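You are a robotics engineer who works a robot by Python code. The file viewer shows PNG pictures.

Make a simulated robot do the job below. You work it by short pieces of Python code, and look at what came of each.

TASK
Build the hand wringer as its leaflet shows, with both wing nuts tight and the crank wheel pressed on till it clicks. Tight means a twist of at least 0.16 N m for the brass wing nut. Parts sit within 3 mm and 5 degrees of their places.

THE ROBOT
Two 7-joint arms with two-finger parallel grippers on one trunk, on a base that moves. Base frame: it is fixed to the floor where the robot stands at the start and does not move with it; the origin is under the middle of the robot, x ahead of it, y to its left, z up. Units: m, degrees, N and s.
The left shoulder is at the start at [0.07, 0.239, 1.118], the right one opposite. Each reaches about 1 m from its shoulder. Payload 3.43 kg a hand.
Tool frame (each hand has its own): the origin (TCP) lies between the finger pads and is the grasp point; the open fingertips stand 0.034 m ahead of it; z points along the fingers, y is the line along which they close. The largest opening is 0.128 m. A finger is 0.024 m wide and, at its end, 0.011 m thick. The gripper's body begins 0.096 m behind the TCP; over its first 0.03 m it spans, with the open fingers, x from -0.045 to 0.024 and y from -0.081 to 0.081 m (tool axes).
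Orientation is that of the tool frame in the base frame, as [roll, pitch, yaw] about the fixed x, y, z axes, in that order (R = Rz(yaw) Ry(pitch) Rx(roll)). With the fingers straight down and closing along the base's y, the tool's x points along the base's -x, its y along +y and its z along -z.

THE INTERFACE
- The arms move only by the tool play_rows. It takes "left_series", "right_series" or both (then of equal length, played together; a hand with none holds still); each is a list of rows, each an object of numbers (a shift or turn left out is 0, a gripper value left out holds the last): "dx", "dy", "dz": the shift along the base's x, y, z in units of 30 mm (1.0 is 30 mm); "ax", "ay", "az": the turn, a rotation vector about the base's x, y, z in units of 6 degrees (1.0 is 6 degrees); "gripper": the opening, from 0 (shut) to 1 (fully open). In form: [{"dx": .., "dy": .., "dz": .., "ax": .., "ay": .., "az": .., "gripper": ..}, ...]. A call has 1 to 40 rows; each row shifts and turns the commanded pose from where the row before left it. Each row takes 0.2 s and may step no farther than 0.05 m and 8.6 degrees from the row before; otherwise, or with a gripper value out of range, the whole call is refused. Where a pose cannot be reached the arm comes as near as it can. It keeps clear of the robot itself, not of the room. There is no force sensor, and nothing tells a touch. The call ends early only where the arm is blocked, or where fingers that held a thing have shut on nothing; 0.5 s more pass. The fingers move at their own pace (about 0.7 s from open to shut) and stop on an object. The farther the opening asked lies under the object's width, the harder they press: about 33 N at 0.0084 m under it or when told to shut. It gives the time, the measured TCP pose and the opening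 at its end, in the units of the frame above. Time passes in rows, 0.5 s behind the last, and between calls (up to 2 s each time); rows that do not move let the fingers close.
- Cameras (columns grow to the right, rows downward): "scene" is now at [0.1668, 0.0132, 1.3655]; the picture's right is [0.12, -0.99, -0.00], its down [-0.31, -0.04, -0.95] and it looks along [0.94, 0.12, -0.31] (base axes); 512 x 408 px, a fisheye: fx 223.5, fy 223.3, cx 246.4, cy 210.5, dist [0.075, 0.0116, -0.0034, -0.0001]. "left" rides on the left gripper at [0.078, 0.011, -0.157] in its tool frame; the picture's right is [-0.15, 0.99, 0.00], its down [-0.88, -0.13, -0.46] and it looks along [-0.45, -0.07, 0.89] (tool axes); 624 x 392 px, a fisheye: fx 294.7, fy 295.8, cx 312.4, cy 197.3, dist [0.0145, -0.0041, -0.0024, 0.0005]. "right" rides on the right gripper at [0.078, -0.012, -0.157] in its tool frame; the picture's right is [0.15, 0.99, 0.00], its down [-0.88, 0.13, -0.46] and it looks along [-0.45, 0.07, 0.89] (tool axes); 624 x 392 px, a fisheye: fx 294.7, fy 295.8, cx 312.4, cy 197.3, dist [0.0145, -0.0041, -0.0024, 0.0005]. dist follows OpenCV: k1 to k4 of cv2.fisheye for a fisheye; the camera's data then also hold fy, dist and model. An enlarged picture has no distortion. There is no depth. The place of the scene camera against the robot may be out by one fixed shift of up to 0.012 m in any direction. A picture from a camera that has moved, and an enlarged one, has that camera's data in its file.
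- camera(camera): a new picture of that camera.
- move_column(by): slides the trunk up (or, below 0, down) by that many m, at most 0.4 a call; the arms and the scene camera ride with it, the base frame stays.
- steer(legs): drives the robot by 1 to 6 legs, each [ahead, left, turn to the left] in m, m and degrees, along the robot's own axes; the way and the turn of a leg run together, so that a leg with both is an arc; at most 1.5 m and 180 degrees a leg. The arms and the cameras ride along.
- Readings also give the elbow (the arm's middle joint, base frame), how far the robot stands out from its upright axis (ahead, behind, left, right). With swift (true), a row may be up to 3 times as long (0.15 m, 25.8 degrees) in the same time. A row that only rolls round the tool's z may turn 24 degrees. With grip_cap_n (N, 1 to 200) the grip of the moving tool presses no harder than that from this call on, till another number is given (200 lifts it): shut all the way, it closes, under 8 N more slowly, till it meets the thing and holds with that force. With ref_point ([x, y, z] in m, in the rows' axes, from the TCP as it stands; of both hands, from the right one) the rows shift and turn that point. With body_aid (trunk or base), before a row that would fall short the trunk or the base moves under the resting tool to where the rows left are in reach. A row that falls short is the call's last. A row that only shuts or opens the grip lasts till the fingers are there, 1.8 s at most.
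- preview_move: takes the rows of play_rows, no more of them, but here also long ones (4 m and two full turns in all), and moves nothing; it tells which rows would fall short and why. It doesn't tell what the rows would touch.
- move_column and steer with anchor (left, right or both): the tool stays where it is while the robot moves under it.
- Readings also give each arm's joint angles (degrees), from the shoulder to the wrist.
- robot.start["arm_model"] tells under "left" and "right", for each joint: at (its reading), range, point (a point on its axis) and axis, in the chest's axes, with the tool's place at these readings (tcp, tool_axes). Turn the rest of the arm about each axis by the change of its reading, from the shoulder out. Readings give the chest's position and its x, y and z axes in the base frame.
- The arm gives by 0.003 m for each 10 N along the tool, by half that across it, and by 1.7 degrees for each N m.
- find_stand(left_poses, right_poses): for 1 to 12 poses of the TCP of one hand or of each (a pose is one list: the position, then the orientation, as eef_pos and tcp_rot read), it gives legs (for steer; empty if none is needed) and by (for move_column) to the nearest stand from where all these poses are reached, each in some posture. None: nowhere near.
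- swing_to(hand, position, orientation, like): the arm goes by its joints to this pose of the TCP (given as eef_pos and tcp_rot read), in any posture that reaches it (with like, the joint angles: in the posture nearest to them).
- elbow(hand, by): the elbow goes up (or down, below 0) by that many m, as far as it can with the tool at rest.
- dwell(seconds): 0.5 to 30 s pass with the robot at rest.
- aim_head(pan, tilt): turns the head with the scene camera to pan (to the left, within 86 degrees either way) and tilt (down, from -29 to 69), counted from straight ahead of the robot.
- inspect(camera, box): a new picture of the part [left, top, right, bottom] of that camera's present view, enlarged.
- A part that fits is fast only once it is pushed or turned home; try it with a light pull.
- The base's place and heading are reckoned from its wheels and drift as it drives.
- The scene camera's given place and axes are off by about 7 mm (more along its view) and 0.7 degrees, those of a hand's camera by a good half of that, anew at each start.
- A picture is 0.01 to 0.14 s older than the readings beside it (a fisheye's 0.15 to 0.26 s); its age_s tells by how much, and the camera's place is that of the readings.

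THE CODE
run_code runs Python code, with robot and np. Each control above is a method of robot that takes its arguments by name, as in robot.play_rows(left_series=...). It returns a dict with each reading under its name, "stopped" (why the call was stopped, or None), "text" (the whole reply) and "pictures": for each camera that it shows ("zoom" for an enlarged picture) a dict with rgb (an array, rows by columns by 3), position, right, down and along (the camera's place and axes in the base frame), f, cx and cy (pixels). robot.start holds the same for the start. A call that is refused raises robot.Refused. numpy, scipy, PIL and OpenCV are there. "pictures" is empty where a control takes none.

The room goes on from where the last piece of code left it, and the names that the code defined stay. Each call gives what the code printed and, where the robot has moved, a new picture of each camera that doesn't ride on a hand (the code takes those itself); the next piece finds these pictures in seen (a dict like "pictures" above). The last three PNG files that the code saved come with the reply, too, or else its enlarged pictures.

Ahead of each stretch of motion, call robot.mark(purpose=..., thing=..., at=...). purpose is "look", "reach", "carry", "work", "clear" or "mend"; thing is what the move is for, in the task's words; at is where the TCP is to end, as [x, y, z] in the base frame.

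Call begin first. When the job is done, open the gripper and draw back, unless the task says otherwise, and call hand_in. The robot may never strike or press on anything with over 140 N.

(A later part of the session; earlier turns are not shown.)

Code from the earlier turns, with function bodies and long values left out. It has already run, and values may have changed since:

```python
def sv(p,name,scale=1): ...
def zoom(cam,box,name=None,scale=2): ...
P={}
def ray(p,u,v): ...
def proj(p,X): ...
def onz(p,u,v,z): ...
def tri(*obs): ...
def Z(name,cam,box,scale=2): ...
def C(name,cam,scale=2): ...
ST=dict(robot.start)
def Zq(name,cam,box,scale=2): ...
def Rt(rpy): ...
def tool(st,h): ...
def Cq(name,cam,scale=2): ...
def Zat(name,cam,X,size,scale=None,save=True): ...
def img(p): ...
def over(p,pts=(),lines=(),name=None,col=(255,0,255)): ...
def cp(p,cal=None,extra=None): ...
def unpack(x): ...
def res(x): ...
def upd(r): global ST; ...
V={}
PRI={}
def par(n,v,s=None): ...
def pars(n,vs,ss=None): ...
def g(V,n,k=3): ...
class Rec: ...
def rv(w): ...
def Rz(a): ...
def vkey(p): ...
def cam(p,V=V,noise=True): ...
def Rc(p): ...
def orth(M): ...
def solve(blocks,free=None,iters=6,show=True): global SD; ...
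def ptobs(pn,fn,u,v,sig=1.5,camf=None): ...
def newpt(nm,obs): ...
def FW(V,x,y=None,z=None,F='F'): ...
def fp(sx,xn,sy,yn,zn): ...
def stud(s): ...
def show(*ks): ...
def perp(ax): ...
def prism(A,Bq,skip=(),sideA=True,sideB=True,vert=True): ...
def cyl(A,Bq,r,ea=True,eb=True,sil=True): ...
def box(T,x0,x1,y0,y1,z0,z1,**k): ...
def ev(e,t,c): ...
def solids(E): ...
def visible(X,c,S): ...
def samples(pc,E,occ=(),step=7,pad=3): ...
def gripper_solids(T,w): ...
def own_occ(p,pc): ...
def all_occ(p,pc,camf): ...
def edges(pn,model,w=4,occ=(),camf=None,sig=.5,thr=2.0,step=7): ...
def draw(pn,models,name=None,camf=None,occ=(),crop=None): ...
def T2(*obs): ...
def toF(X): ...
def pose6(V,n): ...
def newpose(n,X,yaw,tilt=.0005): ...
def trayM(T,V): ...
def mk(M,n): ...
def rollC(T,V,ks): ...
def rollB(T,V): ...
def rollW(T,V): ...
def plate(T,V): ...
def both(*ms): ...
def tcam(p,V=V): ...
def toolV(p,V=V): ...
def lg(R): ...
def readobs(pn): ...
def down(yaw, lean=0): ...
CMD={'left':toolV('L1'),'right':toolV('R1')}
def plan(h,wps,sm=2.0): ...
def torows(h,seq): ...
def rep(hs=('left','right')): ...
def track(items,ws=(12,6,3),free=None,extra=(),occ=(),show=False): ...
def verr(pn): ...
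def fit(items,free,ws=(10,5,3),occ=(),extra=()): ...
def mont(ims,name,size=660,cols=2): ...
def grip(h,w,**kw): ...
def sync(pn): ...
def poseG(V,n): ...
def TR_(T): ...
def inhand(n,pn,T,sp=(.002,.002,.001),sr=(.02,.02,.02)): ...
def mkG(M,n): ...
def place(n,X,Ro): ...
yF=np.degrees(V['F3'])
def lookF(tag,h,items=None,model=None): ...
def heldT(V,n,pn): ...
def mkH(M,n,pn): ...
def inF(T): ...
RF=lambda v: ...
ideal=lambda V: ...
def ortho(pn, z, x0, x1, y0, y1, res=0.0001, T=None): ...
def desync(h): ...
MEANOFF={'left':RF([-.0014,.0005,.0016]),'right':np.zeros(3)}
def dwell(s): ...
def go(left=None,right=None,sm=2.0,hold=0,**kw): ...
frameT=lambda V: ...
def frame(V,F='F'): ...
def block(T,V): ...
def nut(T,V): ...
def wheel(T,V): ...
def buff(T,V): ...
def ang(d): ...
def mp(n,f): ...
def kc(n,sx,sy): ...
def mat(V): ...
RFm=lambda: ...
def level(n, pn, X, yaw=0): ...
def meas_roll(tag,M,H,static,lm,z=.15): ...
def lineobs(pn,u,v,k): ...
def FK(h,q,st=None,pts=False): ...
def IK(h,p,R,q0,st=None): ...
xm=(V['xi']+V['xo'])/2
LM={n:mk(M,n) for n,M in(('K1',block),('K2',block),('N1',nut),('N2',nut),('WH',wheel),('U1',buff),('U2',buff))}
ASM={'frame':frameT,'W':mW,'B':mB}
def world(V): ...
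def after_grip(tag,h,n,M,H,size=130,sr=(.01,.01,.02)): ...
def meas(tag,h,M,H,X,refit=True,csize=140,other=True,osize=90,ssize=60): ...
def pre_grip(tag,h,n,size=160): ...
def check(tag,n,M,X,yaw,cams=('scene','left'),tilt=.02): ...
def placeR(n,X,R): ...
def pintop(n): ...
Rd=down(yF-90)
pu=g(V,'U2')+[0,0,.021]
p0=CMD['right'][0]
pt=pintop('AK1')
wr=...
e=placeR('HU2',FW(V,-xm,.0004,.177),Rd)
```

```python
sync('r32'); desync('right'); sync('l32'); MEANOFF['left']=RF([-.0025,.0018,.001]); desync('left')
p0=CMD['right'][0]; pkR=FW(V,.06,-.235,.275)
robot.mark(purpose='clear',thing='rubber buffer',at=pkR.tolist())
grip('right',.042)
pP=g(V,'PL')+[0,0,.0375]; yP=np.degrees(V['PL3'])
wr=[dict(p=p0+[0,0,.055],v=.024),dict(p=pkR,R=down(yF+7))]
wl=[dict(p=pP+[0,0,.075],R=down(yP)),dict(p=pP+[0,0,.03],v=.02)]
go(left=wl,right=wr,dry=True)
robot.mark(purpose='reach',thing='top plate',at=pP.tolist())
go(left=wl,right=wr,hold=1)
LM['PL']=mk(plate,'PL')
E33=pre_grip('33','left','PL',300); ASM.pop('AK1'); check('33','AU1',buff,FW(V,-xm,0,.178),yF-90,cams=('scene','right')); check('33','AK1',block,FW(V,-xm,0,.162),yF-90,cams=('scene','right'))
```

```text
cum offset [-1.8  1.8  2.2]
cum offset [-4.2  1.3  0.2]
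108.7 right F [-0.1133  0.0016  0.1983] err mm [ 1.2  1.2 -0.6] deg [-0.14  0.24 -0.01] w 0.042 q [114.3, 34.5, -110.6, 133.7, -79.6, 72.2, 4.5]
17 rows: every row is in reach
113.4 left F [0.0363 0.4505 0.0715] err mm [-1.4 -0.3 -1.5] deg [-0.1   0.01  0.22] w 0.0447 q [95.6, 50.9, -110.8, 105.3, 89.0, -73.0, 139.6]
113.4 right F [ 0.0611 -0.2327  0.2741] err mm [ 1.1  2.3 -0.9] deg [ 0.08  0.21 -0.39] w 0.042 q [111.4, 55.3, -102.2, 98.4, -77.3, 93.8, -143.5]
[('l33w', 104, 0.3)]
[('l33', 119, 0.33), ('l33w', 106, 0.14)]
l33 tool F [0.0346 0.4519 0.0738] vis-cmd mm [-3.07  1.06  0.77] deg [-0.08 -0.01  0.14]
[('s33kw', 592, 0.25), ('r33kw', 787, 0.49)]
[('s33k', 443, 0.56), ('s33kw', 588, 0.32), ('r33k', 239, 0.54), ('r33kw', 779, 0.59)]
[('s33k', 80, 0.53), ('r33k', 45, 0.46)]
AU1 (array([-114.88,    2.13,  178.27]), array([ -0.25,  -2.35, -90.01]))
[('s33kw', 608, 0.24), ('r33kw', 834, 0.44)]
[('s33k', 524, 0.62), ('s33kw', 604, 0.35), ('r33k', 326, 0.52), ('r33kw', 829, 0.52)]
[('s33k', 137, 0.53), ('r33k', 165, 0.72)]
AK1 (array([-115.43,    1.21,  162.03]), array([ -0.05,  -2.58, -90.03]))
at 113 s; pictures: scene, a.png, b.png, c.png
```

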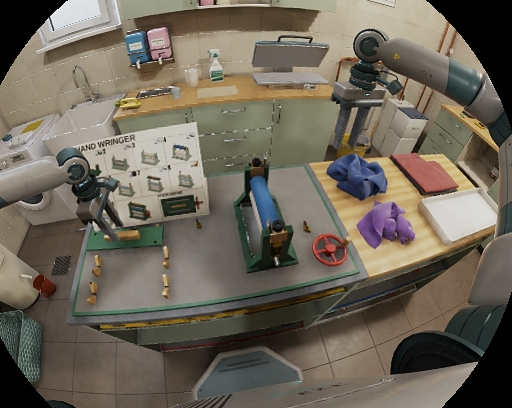

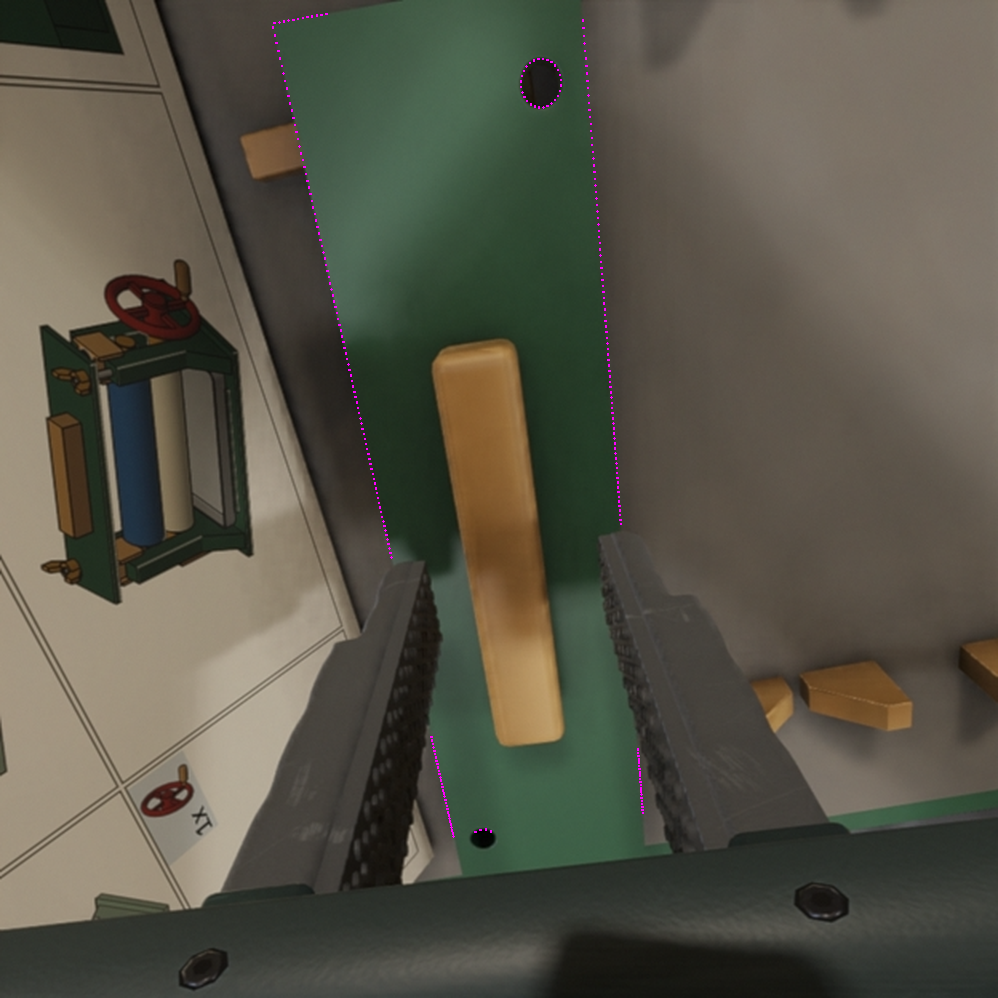

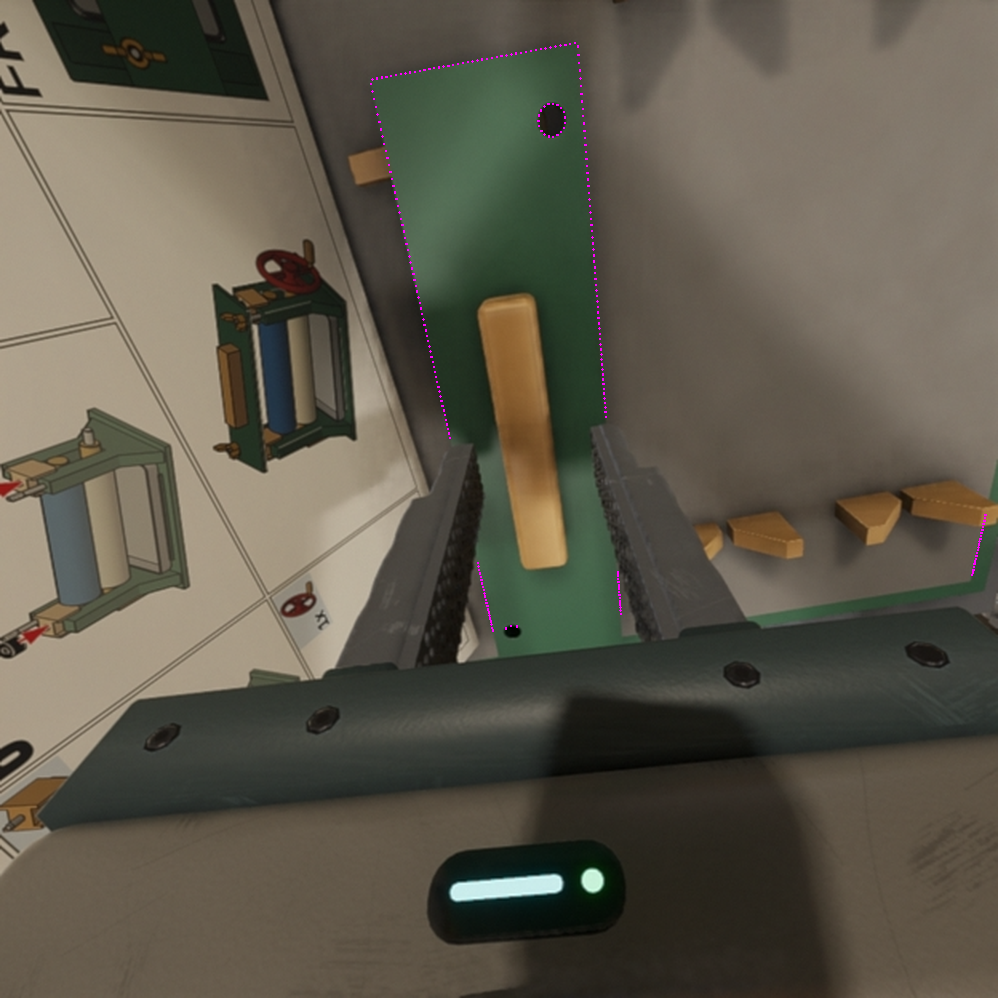

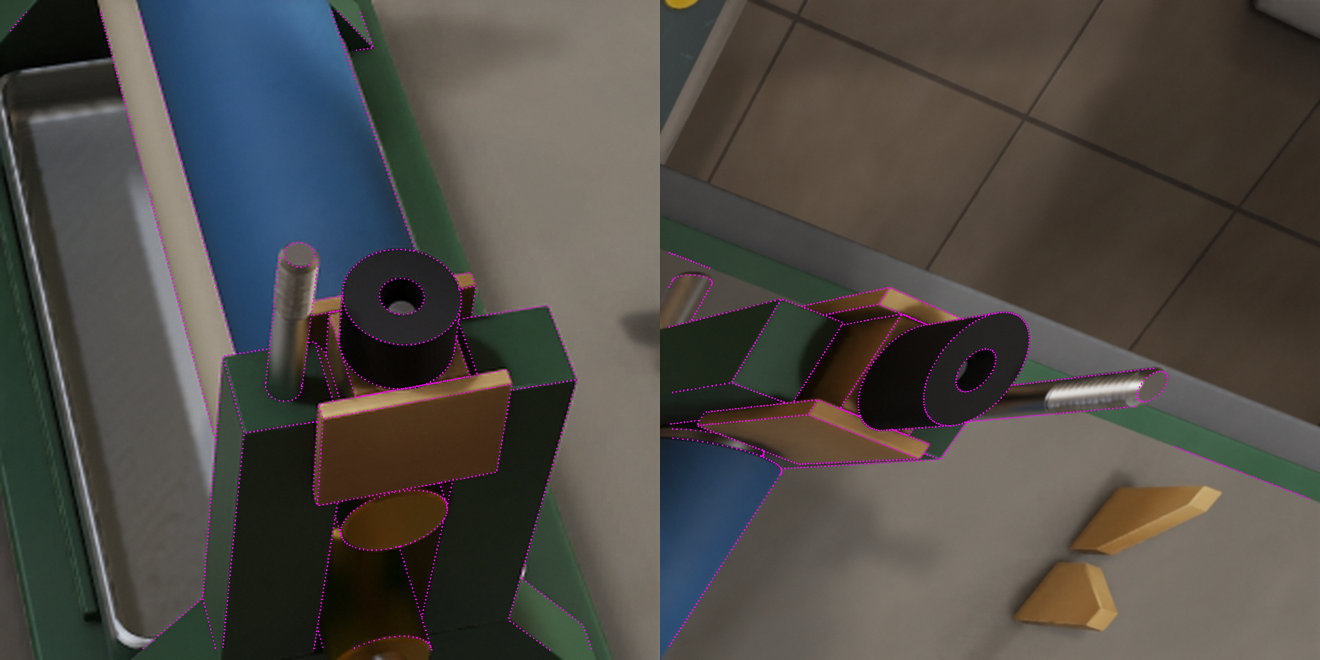

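```python
sync('l33')
robot.mark(purpose='reach',thing='top plate',at=pP.tolist())
go(left=[dict(p=pP+RF([-.0005,0,0]),R=down(yP),v=.012)],sm=1.5)
grip('left',0,grip_cap_n=200)
after_grip('34','left','PL',plate,'HP',392,sr=(.005,.005,.01))
assert .018<ST['left_gripper_width']<.028 and np.abs(g(V,'HP')[:2]).max()<.004
desync('left'); p0=CMD['left'][0]; R0_=RFm()
wl=[dict(p=p0+RF([-.005,0,.06]),v=.025),dict(place('HP',FW(V,0,.13,.235),Rz(np.radians(14))@R0_)),dict(place('HP',FW(V,0,0,.232),R0_),v=.032),dict(place('HP',FW(V,0,0,.211),R0_),v=.01)]
go(left=wl,dry=True)
robot.mark(purpose='carry',thing='top plate',at=place('HP',FW(V,0,0,.184),R0_)['p'].tolist())
go(left=wl,hold=2)
def meas_plate(tag):
    l,r,s='l'+tag,'r'+tag,'s'+tag
    Zat(l,'left',CMD['left'][0]+CMD['left'][1]@[.04,0,.03],392,save=False); Zat(l+'n','left',FW(V,-xm,0,.2),170,save=False); Zat(l+'w','left',g(V,'WH'),170,save=False); Zat(l+'m','left',g(V,'N2'),104,save=False)
    Zat(r,'right',FW(V,0,0,.13),190,save=False); Zat(r+'n','right',FW(V,-xm,0,.17),70,save=False); Zat(r+'f','right',FW(V,xm,0,.17),80,save=False)
    Zat(s,'scene',FW(V,0,-.02,.1),140,save=False); Zat(s+'n','scene',FW(V,-xm,0,.17),70,save=False); Zat(s+'f','scene',FW(V,xm,0,.17),60,save=False)
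    mh=mkH(plate,'HP',l); ex=[readobs(l),readobs(r)]; names=[l,l+'n',l+'w',l+'m',r,r+'n',r+'f',s,s+'n',s+'f']
    track([(n,world) for n in(l,r,s)],extra=ex,occ=mh(V),ws=(8,4))
    bl=track([(n,world) for n in names],extra=ex,occ=mh(V),ws=(4,2.5)); verr(l)
    k=vkey(P[l]); fit([(n,mh) for n in names],['HP',k],ws=(8,4,2.5),occ=world(V),extra=bl[:4]+ex[:1]); verr(l)
    T=heldT(V,'HP',l); print(g(V,'HP',6),inF(T))
    for s_ in(-1,1): print('hole-stud mm',((toF(T([s_*V['hx'],-s_*V['hy'],-V['pt']]))-toF(stud(s_)(V)))*1000).round(2))
    draw(l,[world,mh],'a.png'); mont([draw(n,[world,mh]) for n in(r+'n',r+'f',s+'n',s+'f')],'b.png')
for i,sd in enumerate((.002,.001,.001,.01,.02,.01)): PRI[f'HP{i}']=(V[f'HP{i}'],sd)
meas_plate('35')
```

```text
cum offset [-5.6  2.9  1.8]
114.9 left F [0.0407 0.4476 0.0425] err mm [ 3.5 -3.2 -0.5] deg [-0.1   0.01  0.22] w 0.0447 q [92.3, 49.7, -111.1, 103.2, 86.9, -70.7, 139.4]
115.4 left F [0.0402 0.4477 0.0423] err mm [ 3.  -3.1 -0.7] deg [-0.09  0.11  0.22] w 0.0216 q [92.3, 49.8, -111.1, 103.2, 86.9, -70.7, 139.3]
[('l34w', 0, None)]
l34 tool F [0.0405 0.4483 0.0414] vis-cmd mm [ 3.31 -2.51 -1.6 ] deg [-0.11  0.13  0.15]
[('l34', 89, 0.19)]
[-0.001  -0.0002  0.0361] [[-1.     -0.0003  0.0049]
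 [-0.0002  1.      0.0017]
 [-0.0049  0.0017 -1.    ]]
cum offset [-2.3  0.4  0.2]
20 rows: every row is in reach
120.6 left F [-0.0023 -0.0028  0.2477] err mm [-1.4 -2.9  0.6] deg [-0.3  -0.18 -0.21] w 0.0216 q [104.1, -1.3, -93.6, 86.6, 104.2, -86.8, 86.1]
[('l35', 216, 0.2), ('r35', 575, 0.41), ('s35', 549, 0.21)]
[('l35', 212, 0.45), ('l35n', 140, 0.4), ('l35w', 349, 0.28), ('l35m', 93, 0.59), ('r35', 569, 0.54), ('r35n', 273, 0.59), ('r35f', 351, 1.36), ('s35', 545, 0.29), ('s35n', 581, 0.52), ('s35f', 149, 0.41)]
l35 tool F [-0.0022 -0.0035  0.2476] vis-cmd mm [-1.35 -3.57  0.53] deg [-0.19 -0.17 -0.28]
[('l35', 88, 0.27), ('l35n', 164, 0.59), ('l35w', 52, 0.23), ('l35m', 0, None), ('r35', 219, 0.83), ('r35n', 159, 0.39), ('r35f', 198, 0.16), ('s35', 151, 0.48), ('s35n', 153, 0.76), ('s35f', 156, 0.96)]
l35 tool F [-0.0021 -0.0036  0.2478] vis-cmd mm [-1.27 -3.74  0.71] deg [-0.15 -0.16 -0.28]
[-0.0011  0.0001  0.0366  0.0008  0.0012  0.0031] (array([ -1.13,  -3.58, 211.23]), array([-0.13,  0.05, -0.23]))
hole-stud mm [-1.09 -3.2   7.32]
hole-stud mm [-1.19 -3.99  7.22]
at 121 s; pictures: scene, g.png, a.png, b.png
```

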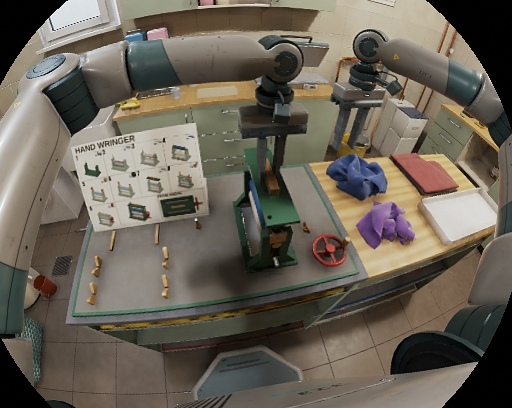

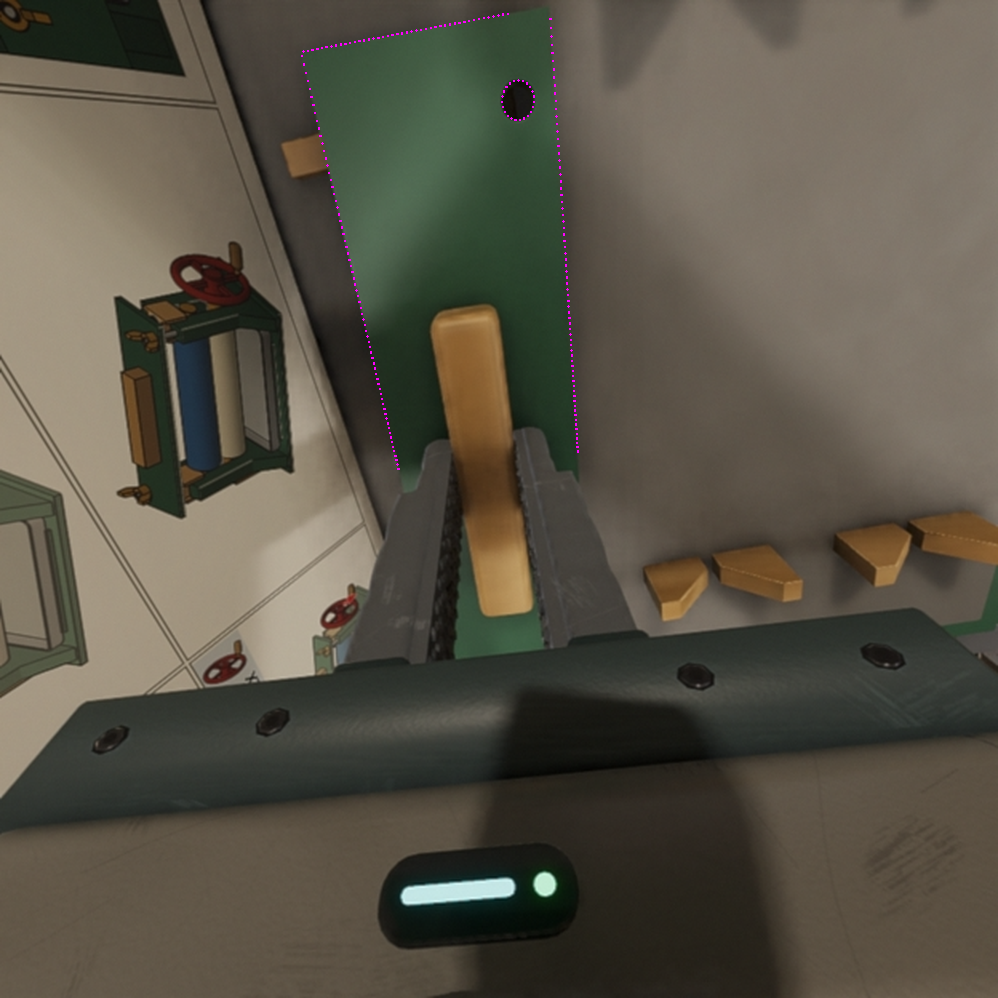

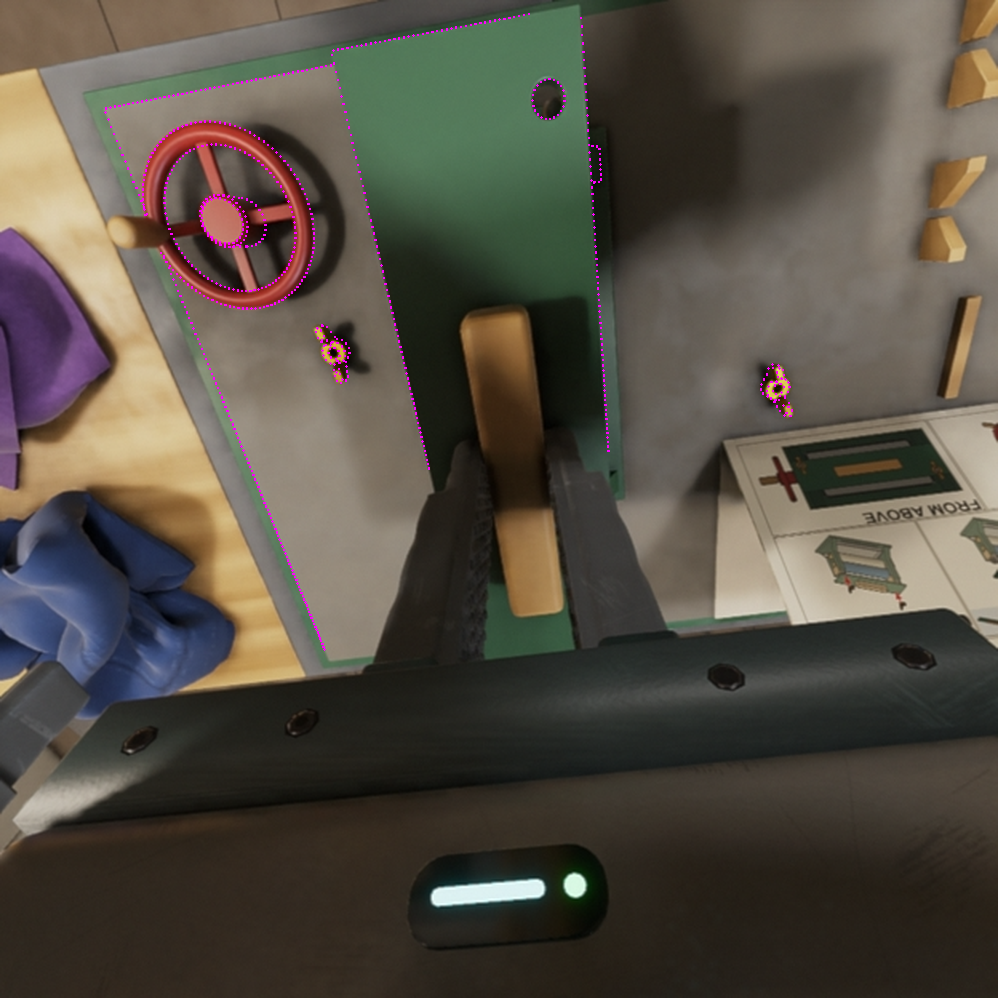

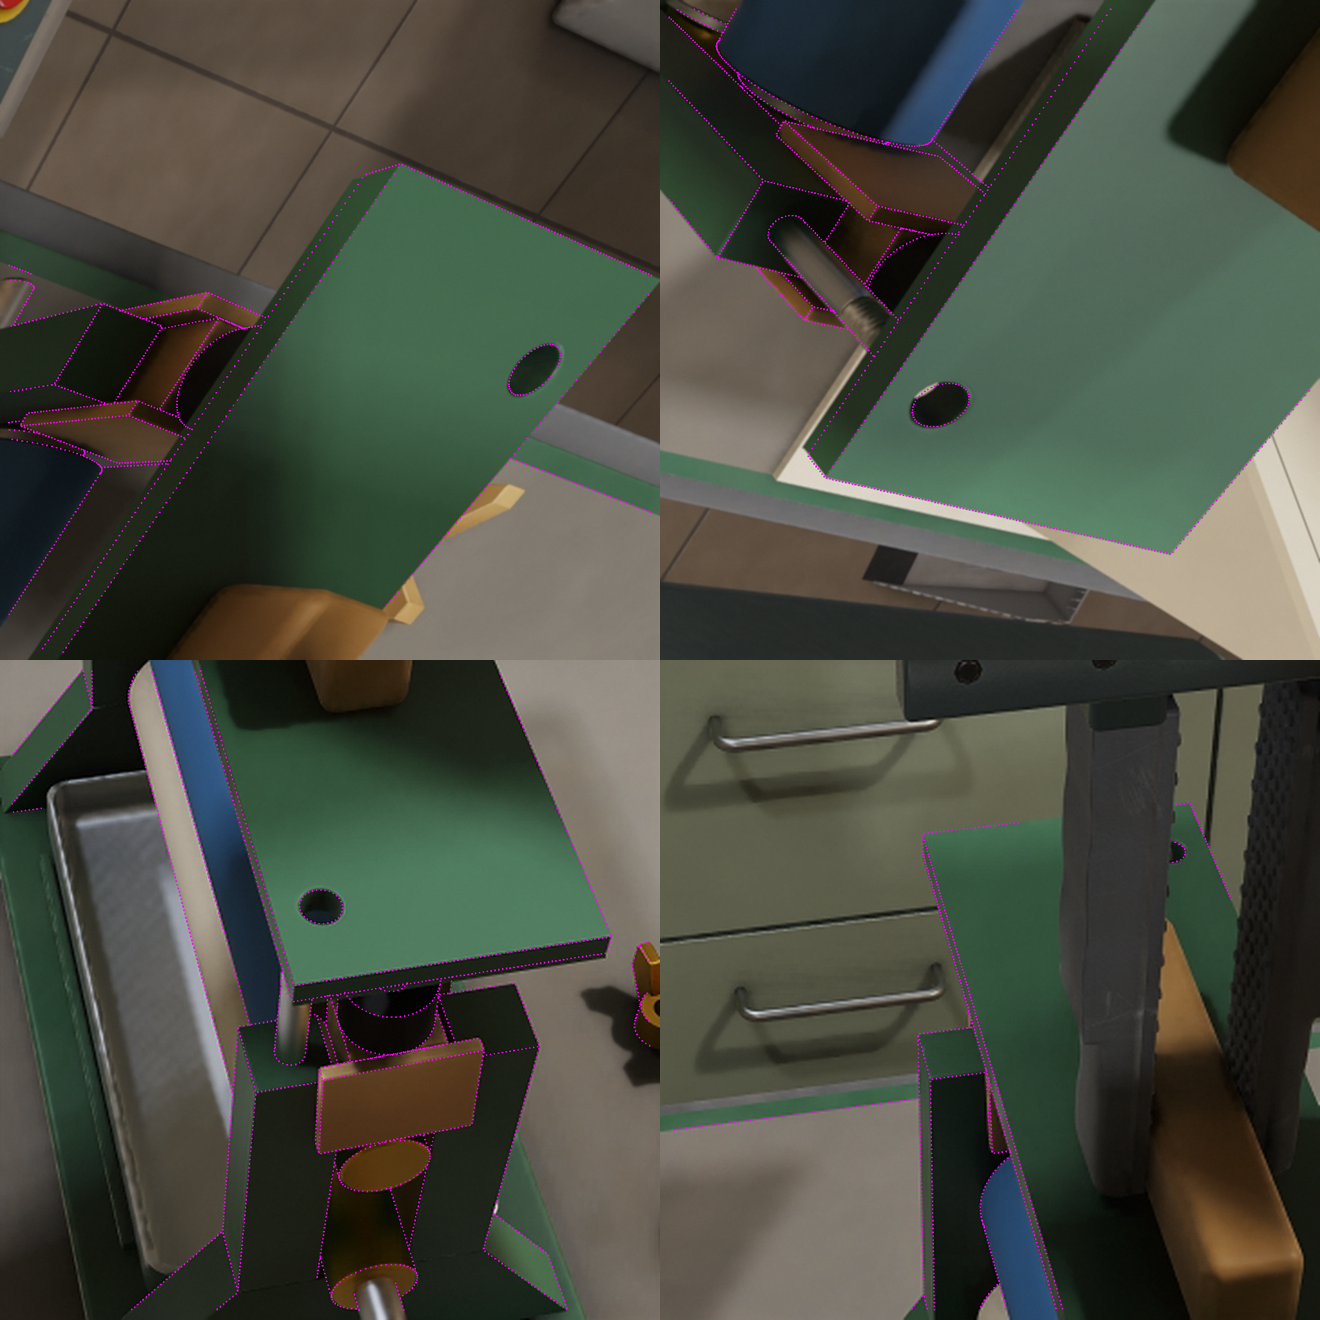

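```python
par('pt',.008,.00001)
sync('l35')
robot.mark(purpose='carry',thing='top plate',at=place('HP',FW(V,0,0,.186),R0_)['p'].tolist())
go(left=[dict(place('HP',FW(V,-.0002,-.0005,.208),R0_),T=1.5)],sm=1.5,hold=1)
meas_plate('36')
```

```text
cum offset [-3.8 -1.9  1.7]
121.6 left F [0.0001 0.0019 0.2442] err mm [ 1.4  2.6 -0.4] deg [-0.28  0.03 -0.17] w 0.0216 q [103.8, -0.9, -93.8, 86.9, 103.9, -86.7, 85.8]
[('l36', 211, 0.19), ('r36', 574, 0.42), ('s36', 528, 0.19)]
[('l36', 207, 0.49), ('l36n', 143, 0.42), ('l36w', 341, 0.25), ('l36m', 94, 0.53), ('r36', 569, 0.55), ('r36n', 278, 0.69), ('r36f', 353, 1.31), ('s36', 525, 0.28), ('s36n', 576, 0.51), ('s36f', 121, 0.43)]
l36 tool F [0.0004 0.0005 0.2449] vis-cmd mm [1.62 1.17 0.29] deg [-0.18  0.06 -0.23]
[('l36', 90, 0.24), ('l36n', 166, 0.54), ('l36w', 44, 0.28), ('l36m', 0, None), ('r36', 279, 0.48), ('r36n', 209, 0.35), ('r36f', 289, 0.19), ('s36', 153, 0.34), ('s36n', 175, 0.53), ('s36f', 155, 0.33)]
l36 tool F [0.0005 0.0005 0.245 ] vis-cmd mm [1.75 1.14 0.43] deg [-0.17  0.08 -0.23]
[-0.001   0.0001  0.0365  0.001   0.0006  0.0031] (array([  1.45,   0.53, 208.45]), array([-0.16,  0.05, -0.23]))
hole-stud mm [1.5  0.91 2.52]
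hole-stud mm [1.39 0.1  2.47]
at 122 s; pictures: scene, a.png, b.png
```

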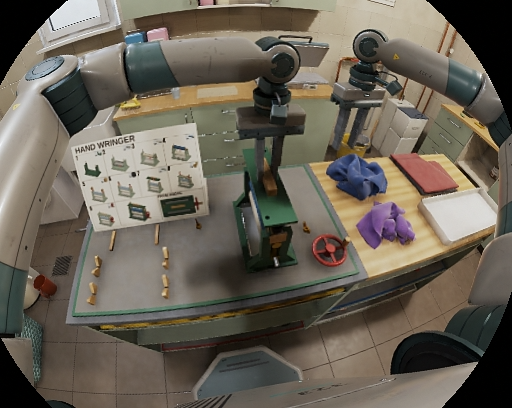

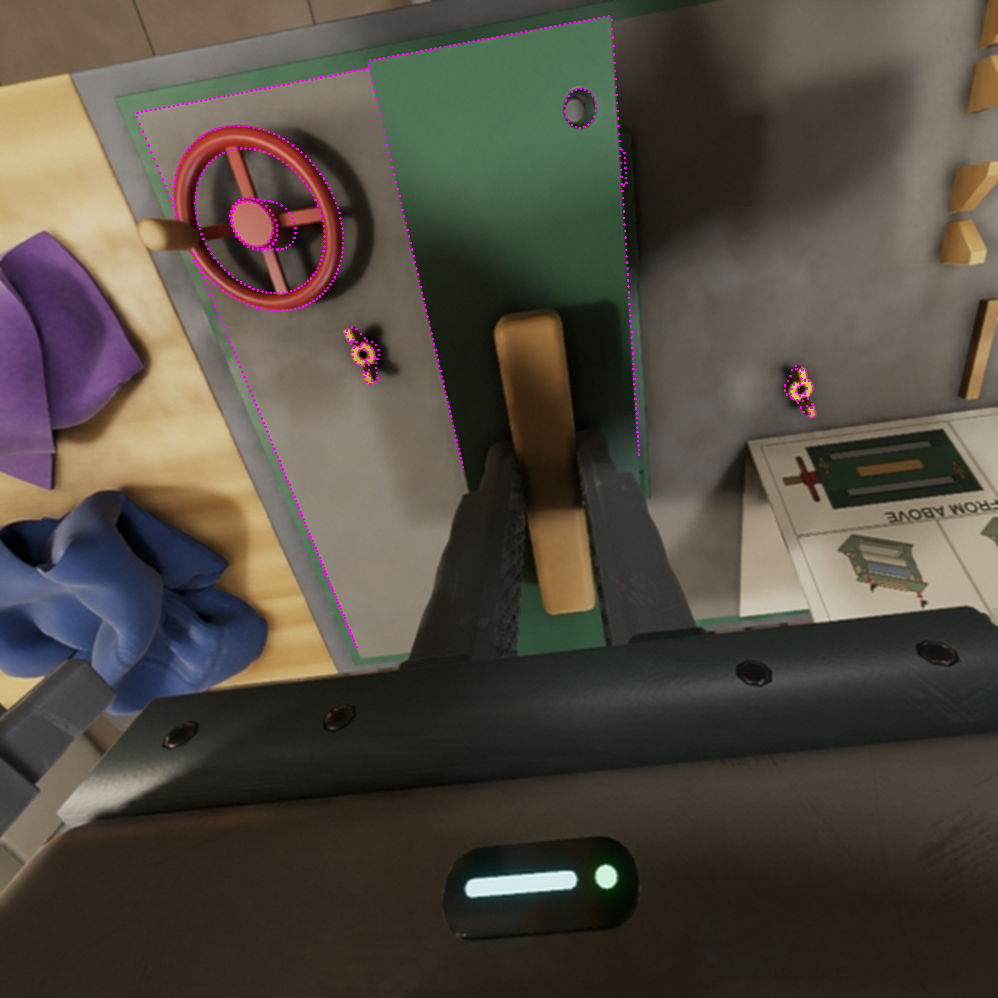

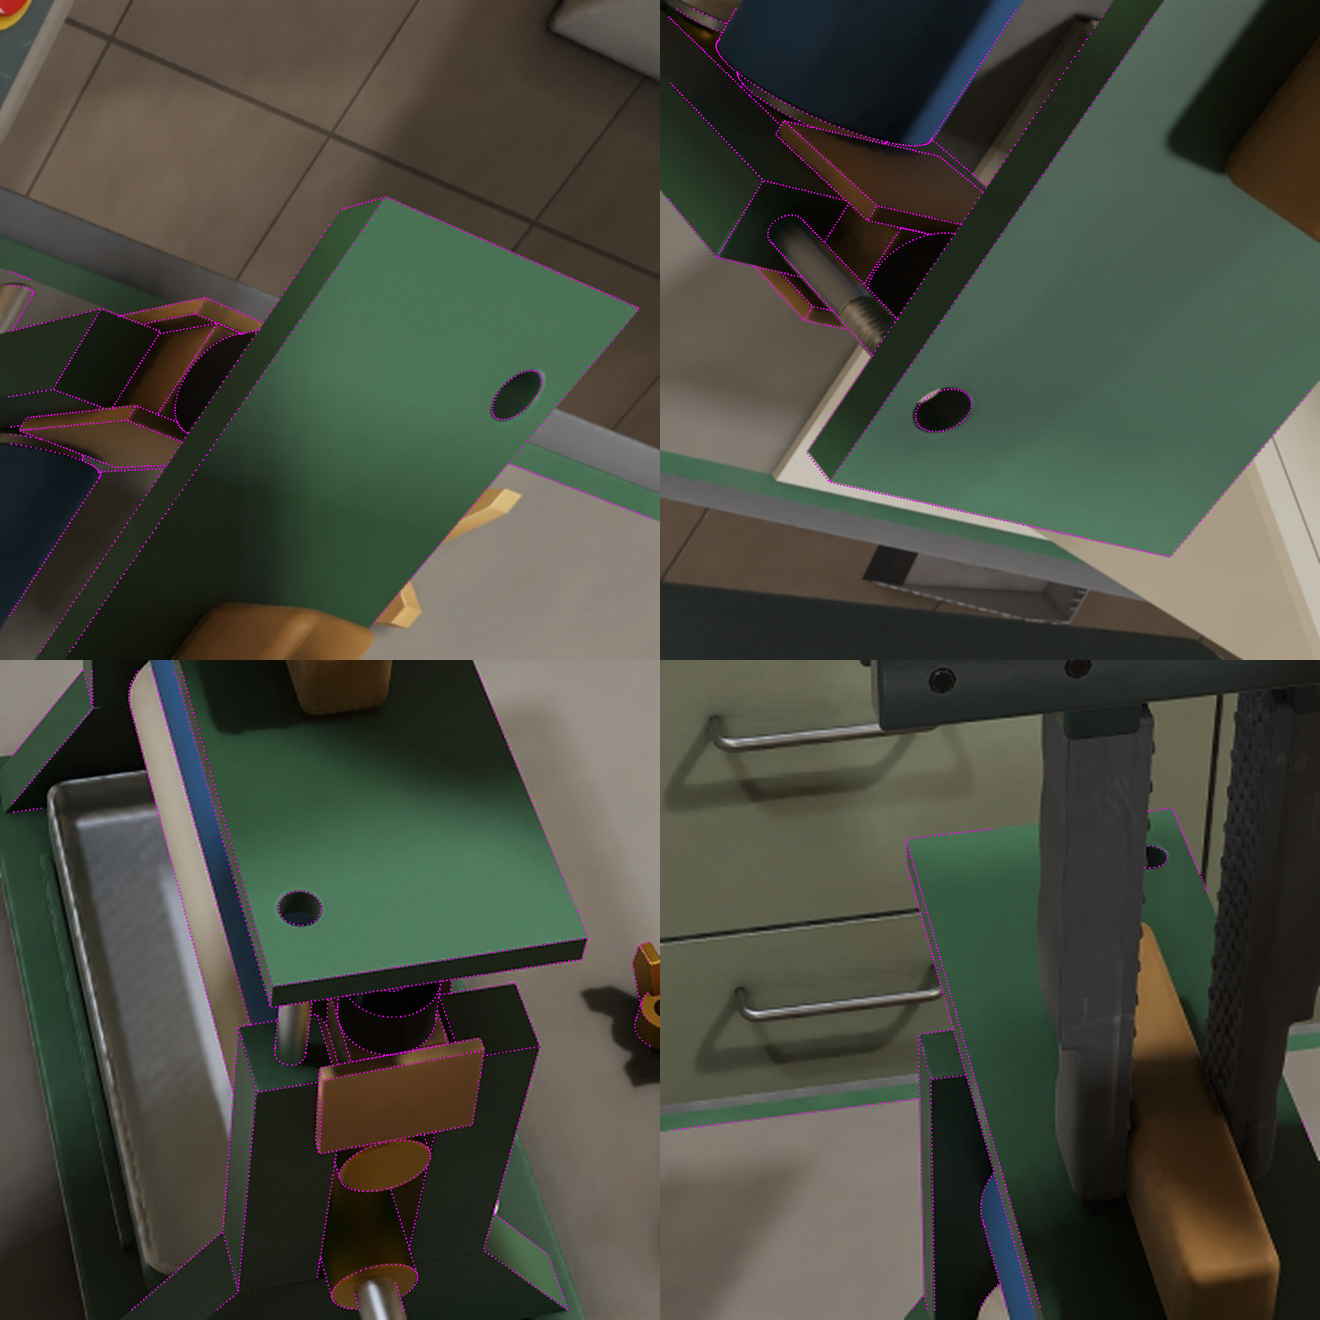

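```python
sync('l36'); p0,R1=CMD['left']; R1=Rz(np.radians(.25))@R1
go(left=[dict(p=p0+RF([-.001,-.0004,-.001]),R=R1,T=1.2),dict(p=p0+RF([-.001,-.0004,-.008]),v=.003)],sm=1.2,hold=1)
meas_plate('37')
```

```text
cum offset [-2.  -0.8  2.1]
122.8 left F [-0.0013  0.0008  0.2393] err mm [-0.8  0.7  2.3] deg [-0.21 -0.95  0.41] w 0.022 q [103.5, -0.7, -94.2, 87.9, 102.8, -85.8, 87.2]
[('l37', 220, 0.2), ('r37', 553, 0.38), ('s37', 508, 0.22)]
[('l37', 235, 0.51), ('l37n', 150, 0.4), ('l37w', 363, 0.28), ('l37m', 95, 0.61), ('r37', 543, 0.56), ('r37n', 239, 0.73), ('r37f', 343, 1.22), ('s37', 512, 0.31), ('s37n', 533, 0.52), ('s37f', 119, 0.4)]
l37 tool F [-0.0017  0.001   0.2388] vis-cmd mm [-1.19  0.91  1.76] deg [-0.2  -0.92  0.31]
[('l37', 90, 0.22), ('l37n', 164, 0.85), ('l37w', 40, 0.6), ('l37m', 0, None), ('r37', 271, 0.72), ('r37n', 205, 0.48), ('r37f', 283, 0.23), ('s37', 153, 0.37), ('s37n', 182, 0.68), ('s37f', 154, 0.33)]
l37 tool F [-0.0016  0.0009  0.2391] vis-cmd mm [-1.17  0.78  2.1 ] deg [-0.16 -0.92  0.31]
[-0.0013  0.0002  0.0365  0.0006 -0.0115  0.0061] (array([  0.15,   0.91, 202.66]), array([-0.34, -1.57,  0.5 ]))
hole-stud mm [ 0.15 -0.21 -6.59]
hole-stud mm [0.58 1.94 0.01]
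at 123 s; pictures: scene, a.png, b.png
```

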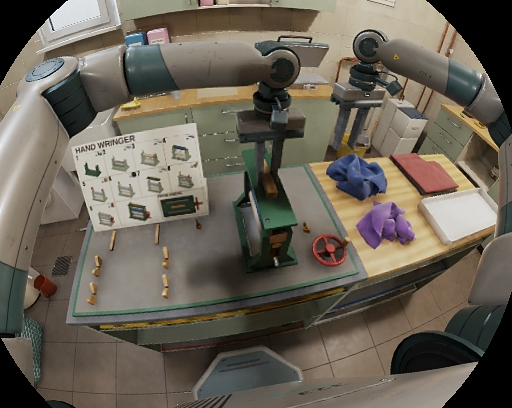

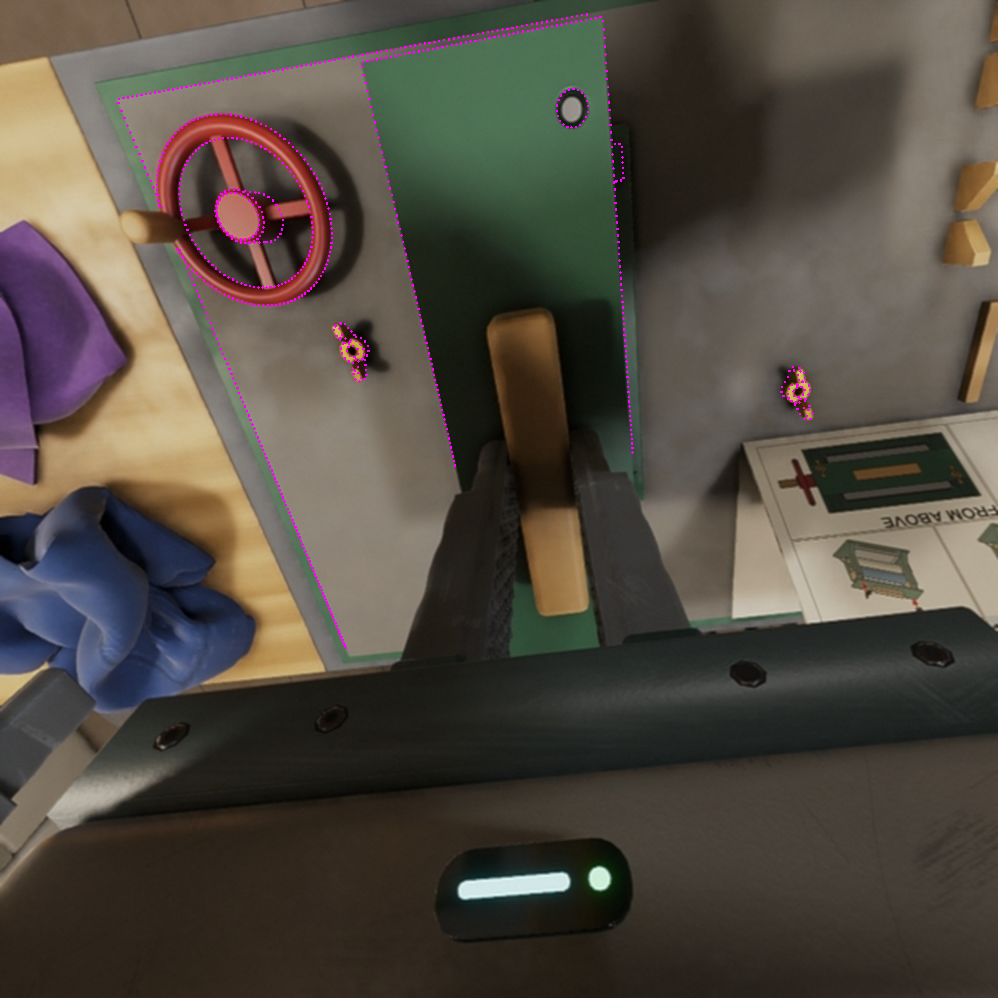

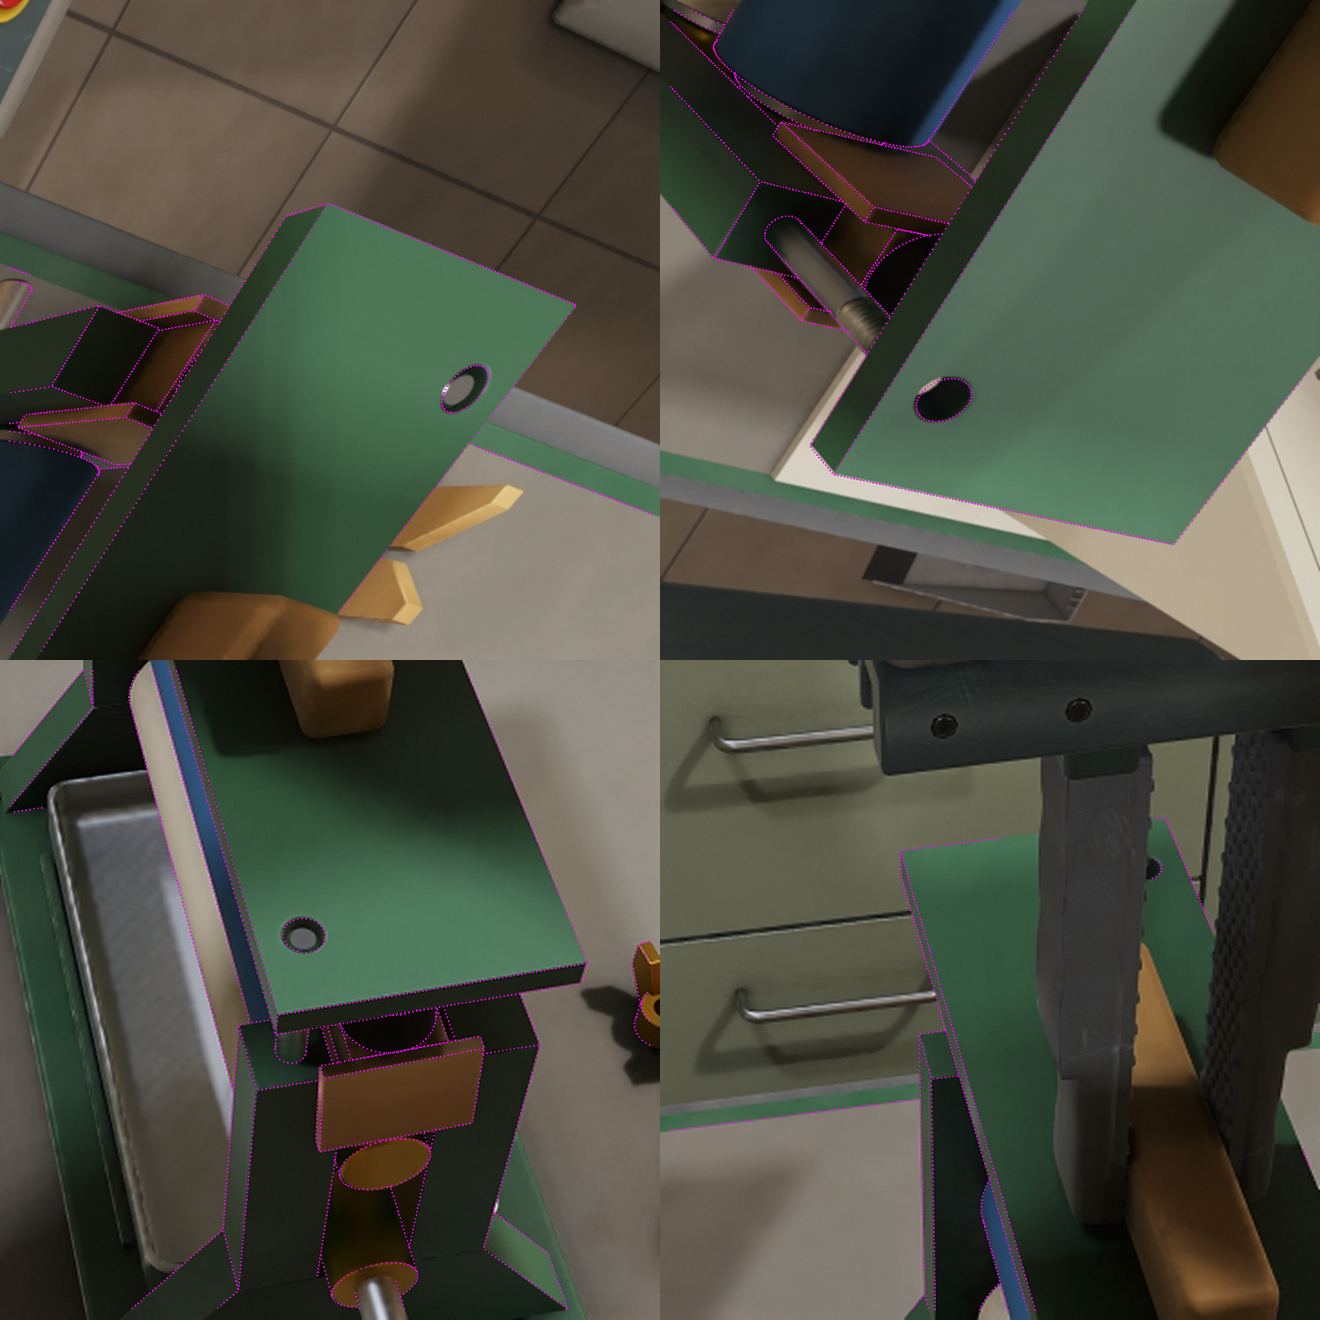

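```python
p0,R1=CMD['left']
robot.mark(purpose='carry',thing='top plate',at=place('HP',FW(V,0,0,.186),R0_)['p'].tolist())
go(left=[dict(p=p0+RF([-.0003,-.001,.0005]),R=Rz(np.radians(-.45))@R1,T=1.5)],sm=1,hold=1)
V['HP4']=-.005
meas_plate('38')
```

```text
124.1 left F [-0.0011  0.0013  0.2387] err mm [-0.3  2.2  1.2] deg [ 0.09 -0.05  0.36] w 0.0216 q [103.3, -0.9, -94.1, 87.4, 103.4, -86.3, 86.5]
[('l38', 214, 0.31), ('r38', 552, 0.39), ('s38', 504, 0.2)]
[('l38', 210, 0.46), ('l38n', 147, 0.37), ('l38w', 342, 0.36), ('l38m', 95, 0.59), ('r38', 545, 0.58), ('r38n', 238, 0.7), ('r38f', 322, 1.19), ('s38', 504, 0.3), ('s38n', 529, 0.52), ('s38f', 118, 0.38)]
l38 tool F [-0.0016  0.001   0.2372] vis-cmd mm [-0.87  1.87 -0.31] deg [0.07 0.24 0.3 ]
[('l38', 88, 0.33), ('l38n', 164, 0.61), ('l38w', 37, 0.43), ('l38m', 0, None), ('r38', 271, 0.82), ('r38n', 207, 0.63), ('r38f', 281, 0.23), ('s38', 152, 0.44), ('s38n', 184, 0.72), ('s38f', 153, 0.29)]
l38 tool F [-0.0013  0.0009  0.2374] vis-cmd mm [-0.58  1.8  -0.12] deg [0.1 0.3 0.3]
[-0.0014  0.0001  0.0365  0.0016 -0.021   0.0057] (array([ -0.25,   1.  , 200.88]), array([-0.03, -0.89,  0.02]))
hole-stud mm [-0.17  0.89 -6.87]
hole-stud mm [-0.08  1.1  -3.26]
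at 124 s; pictures: scene, a.png, b.png
```

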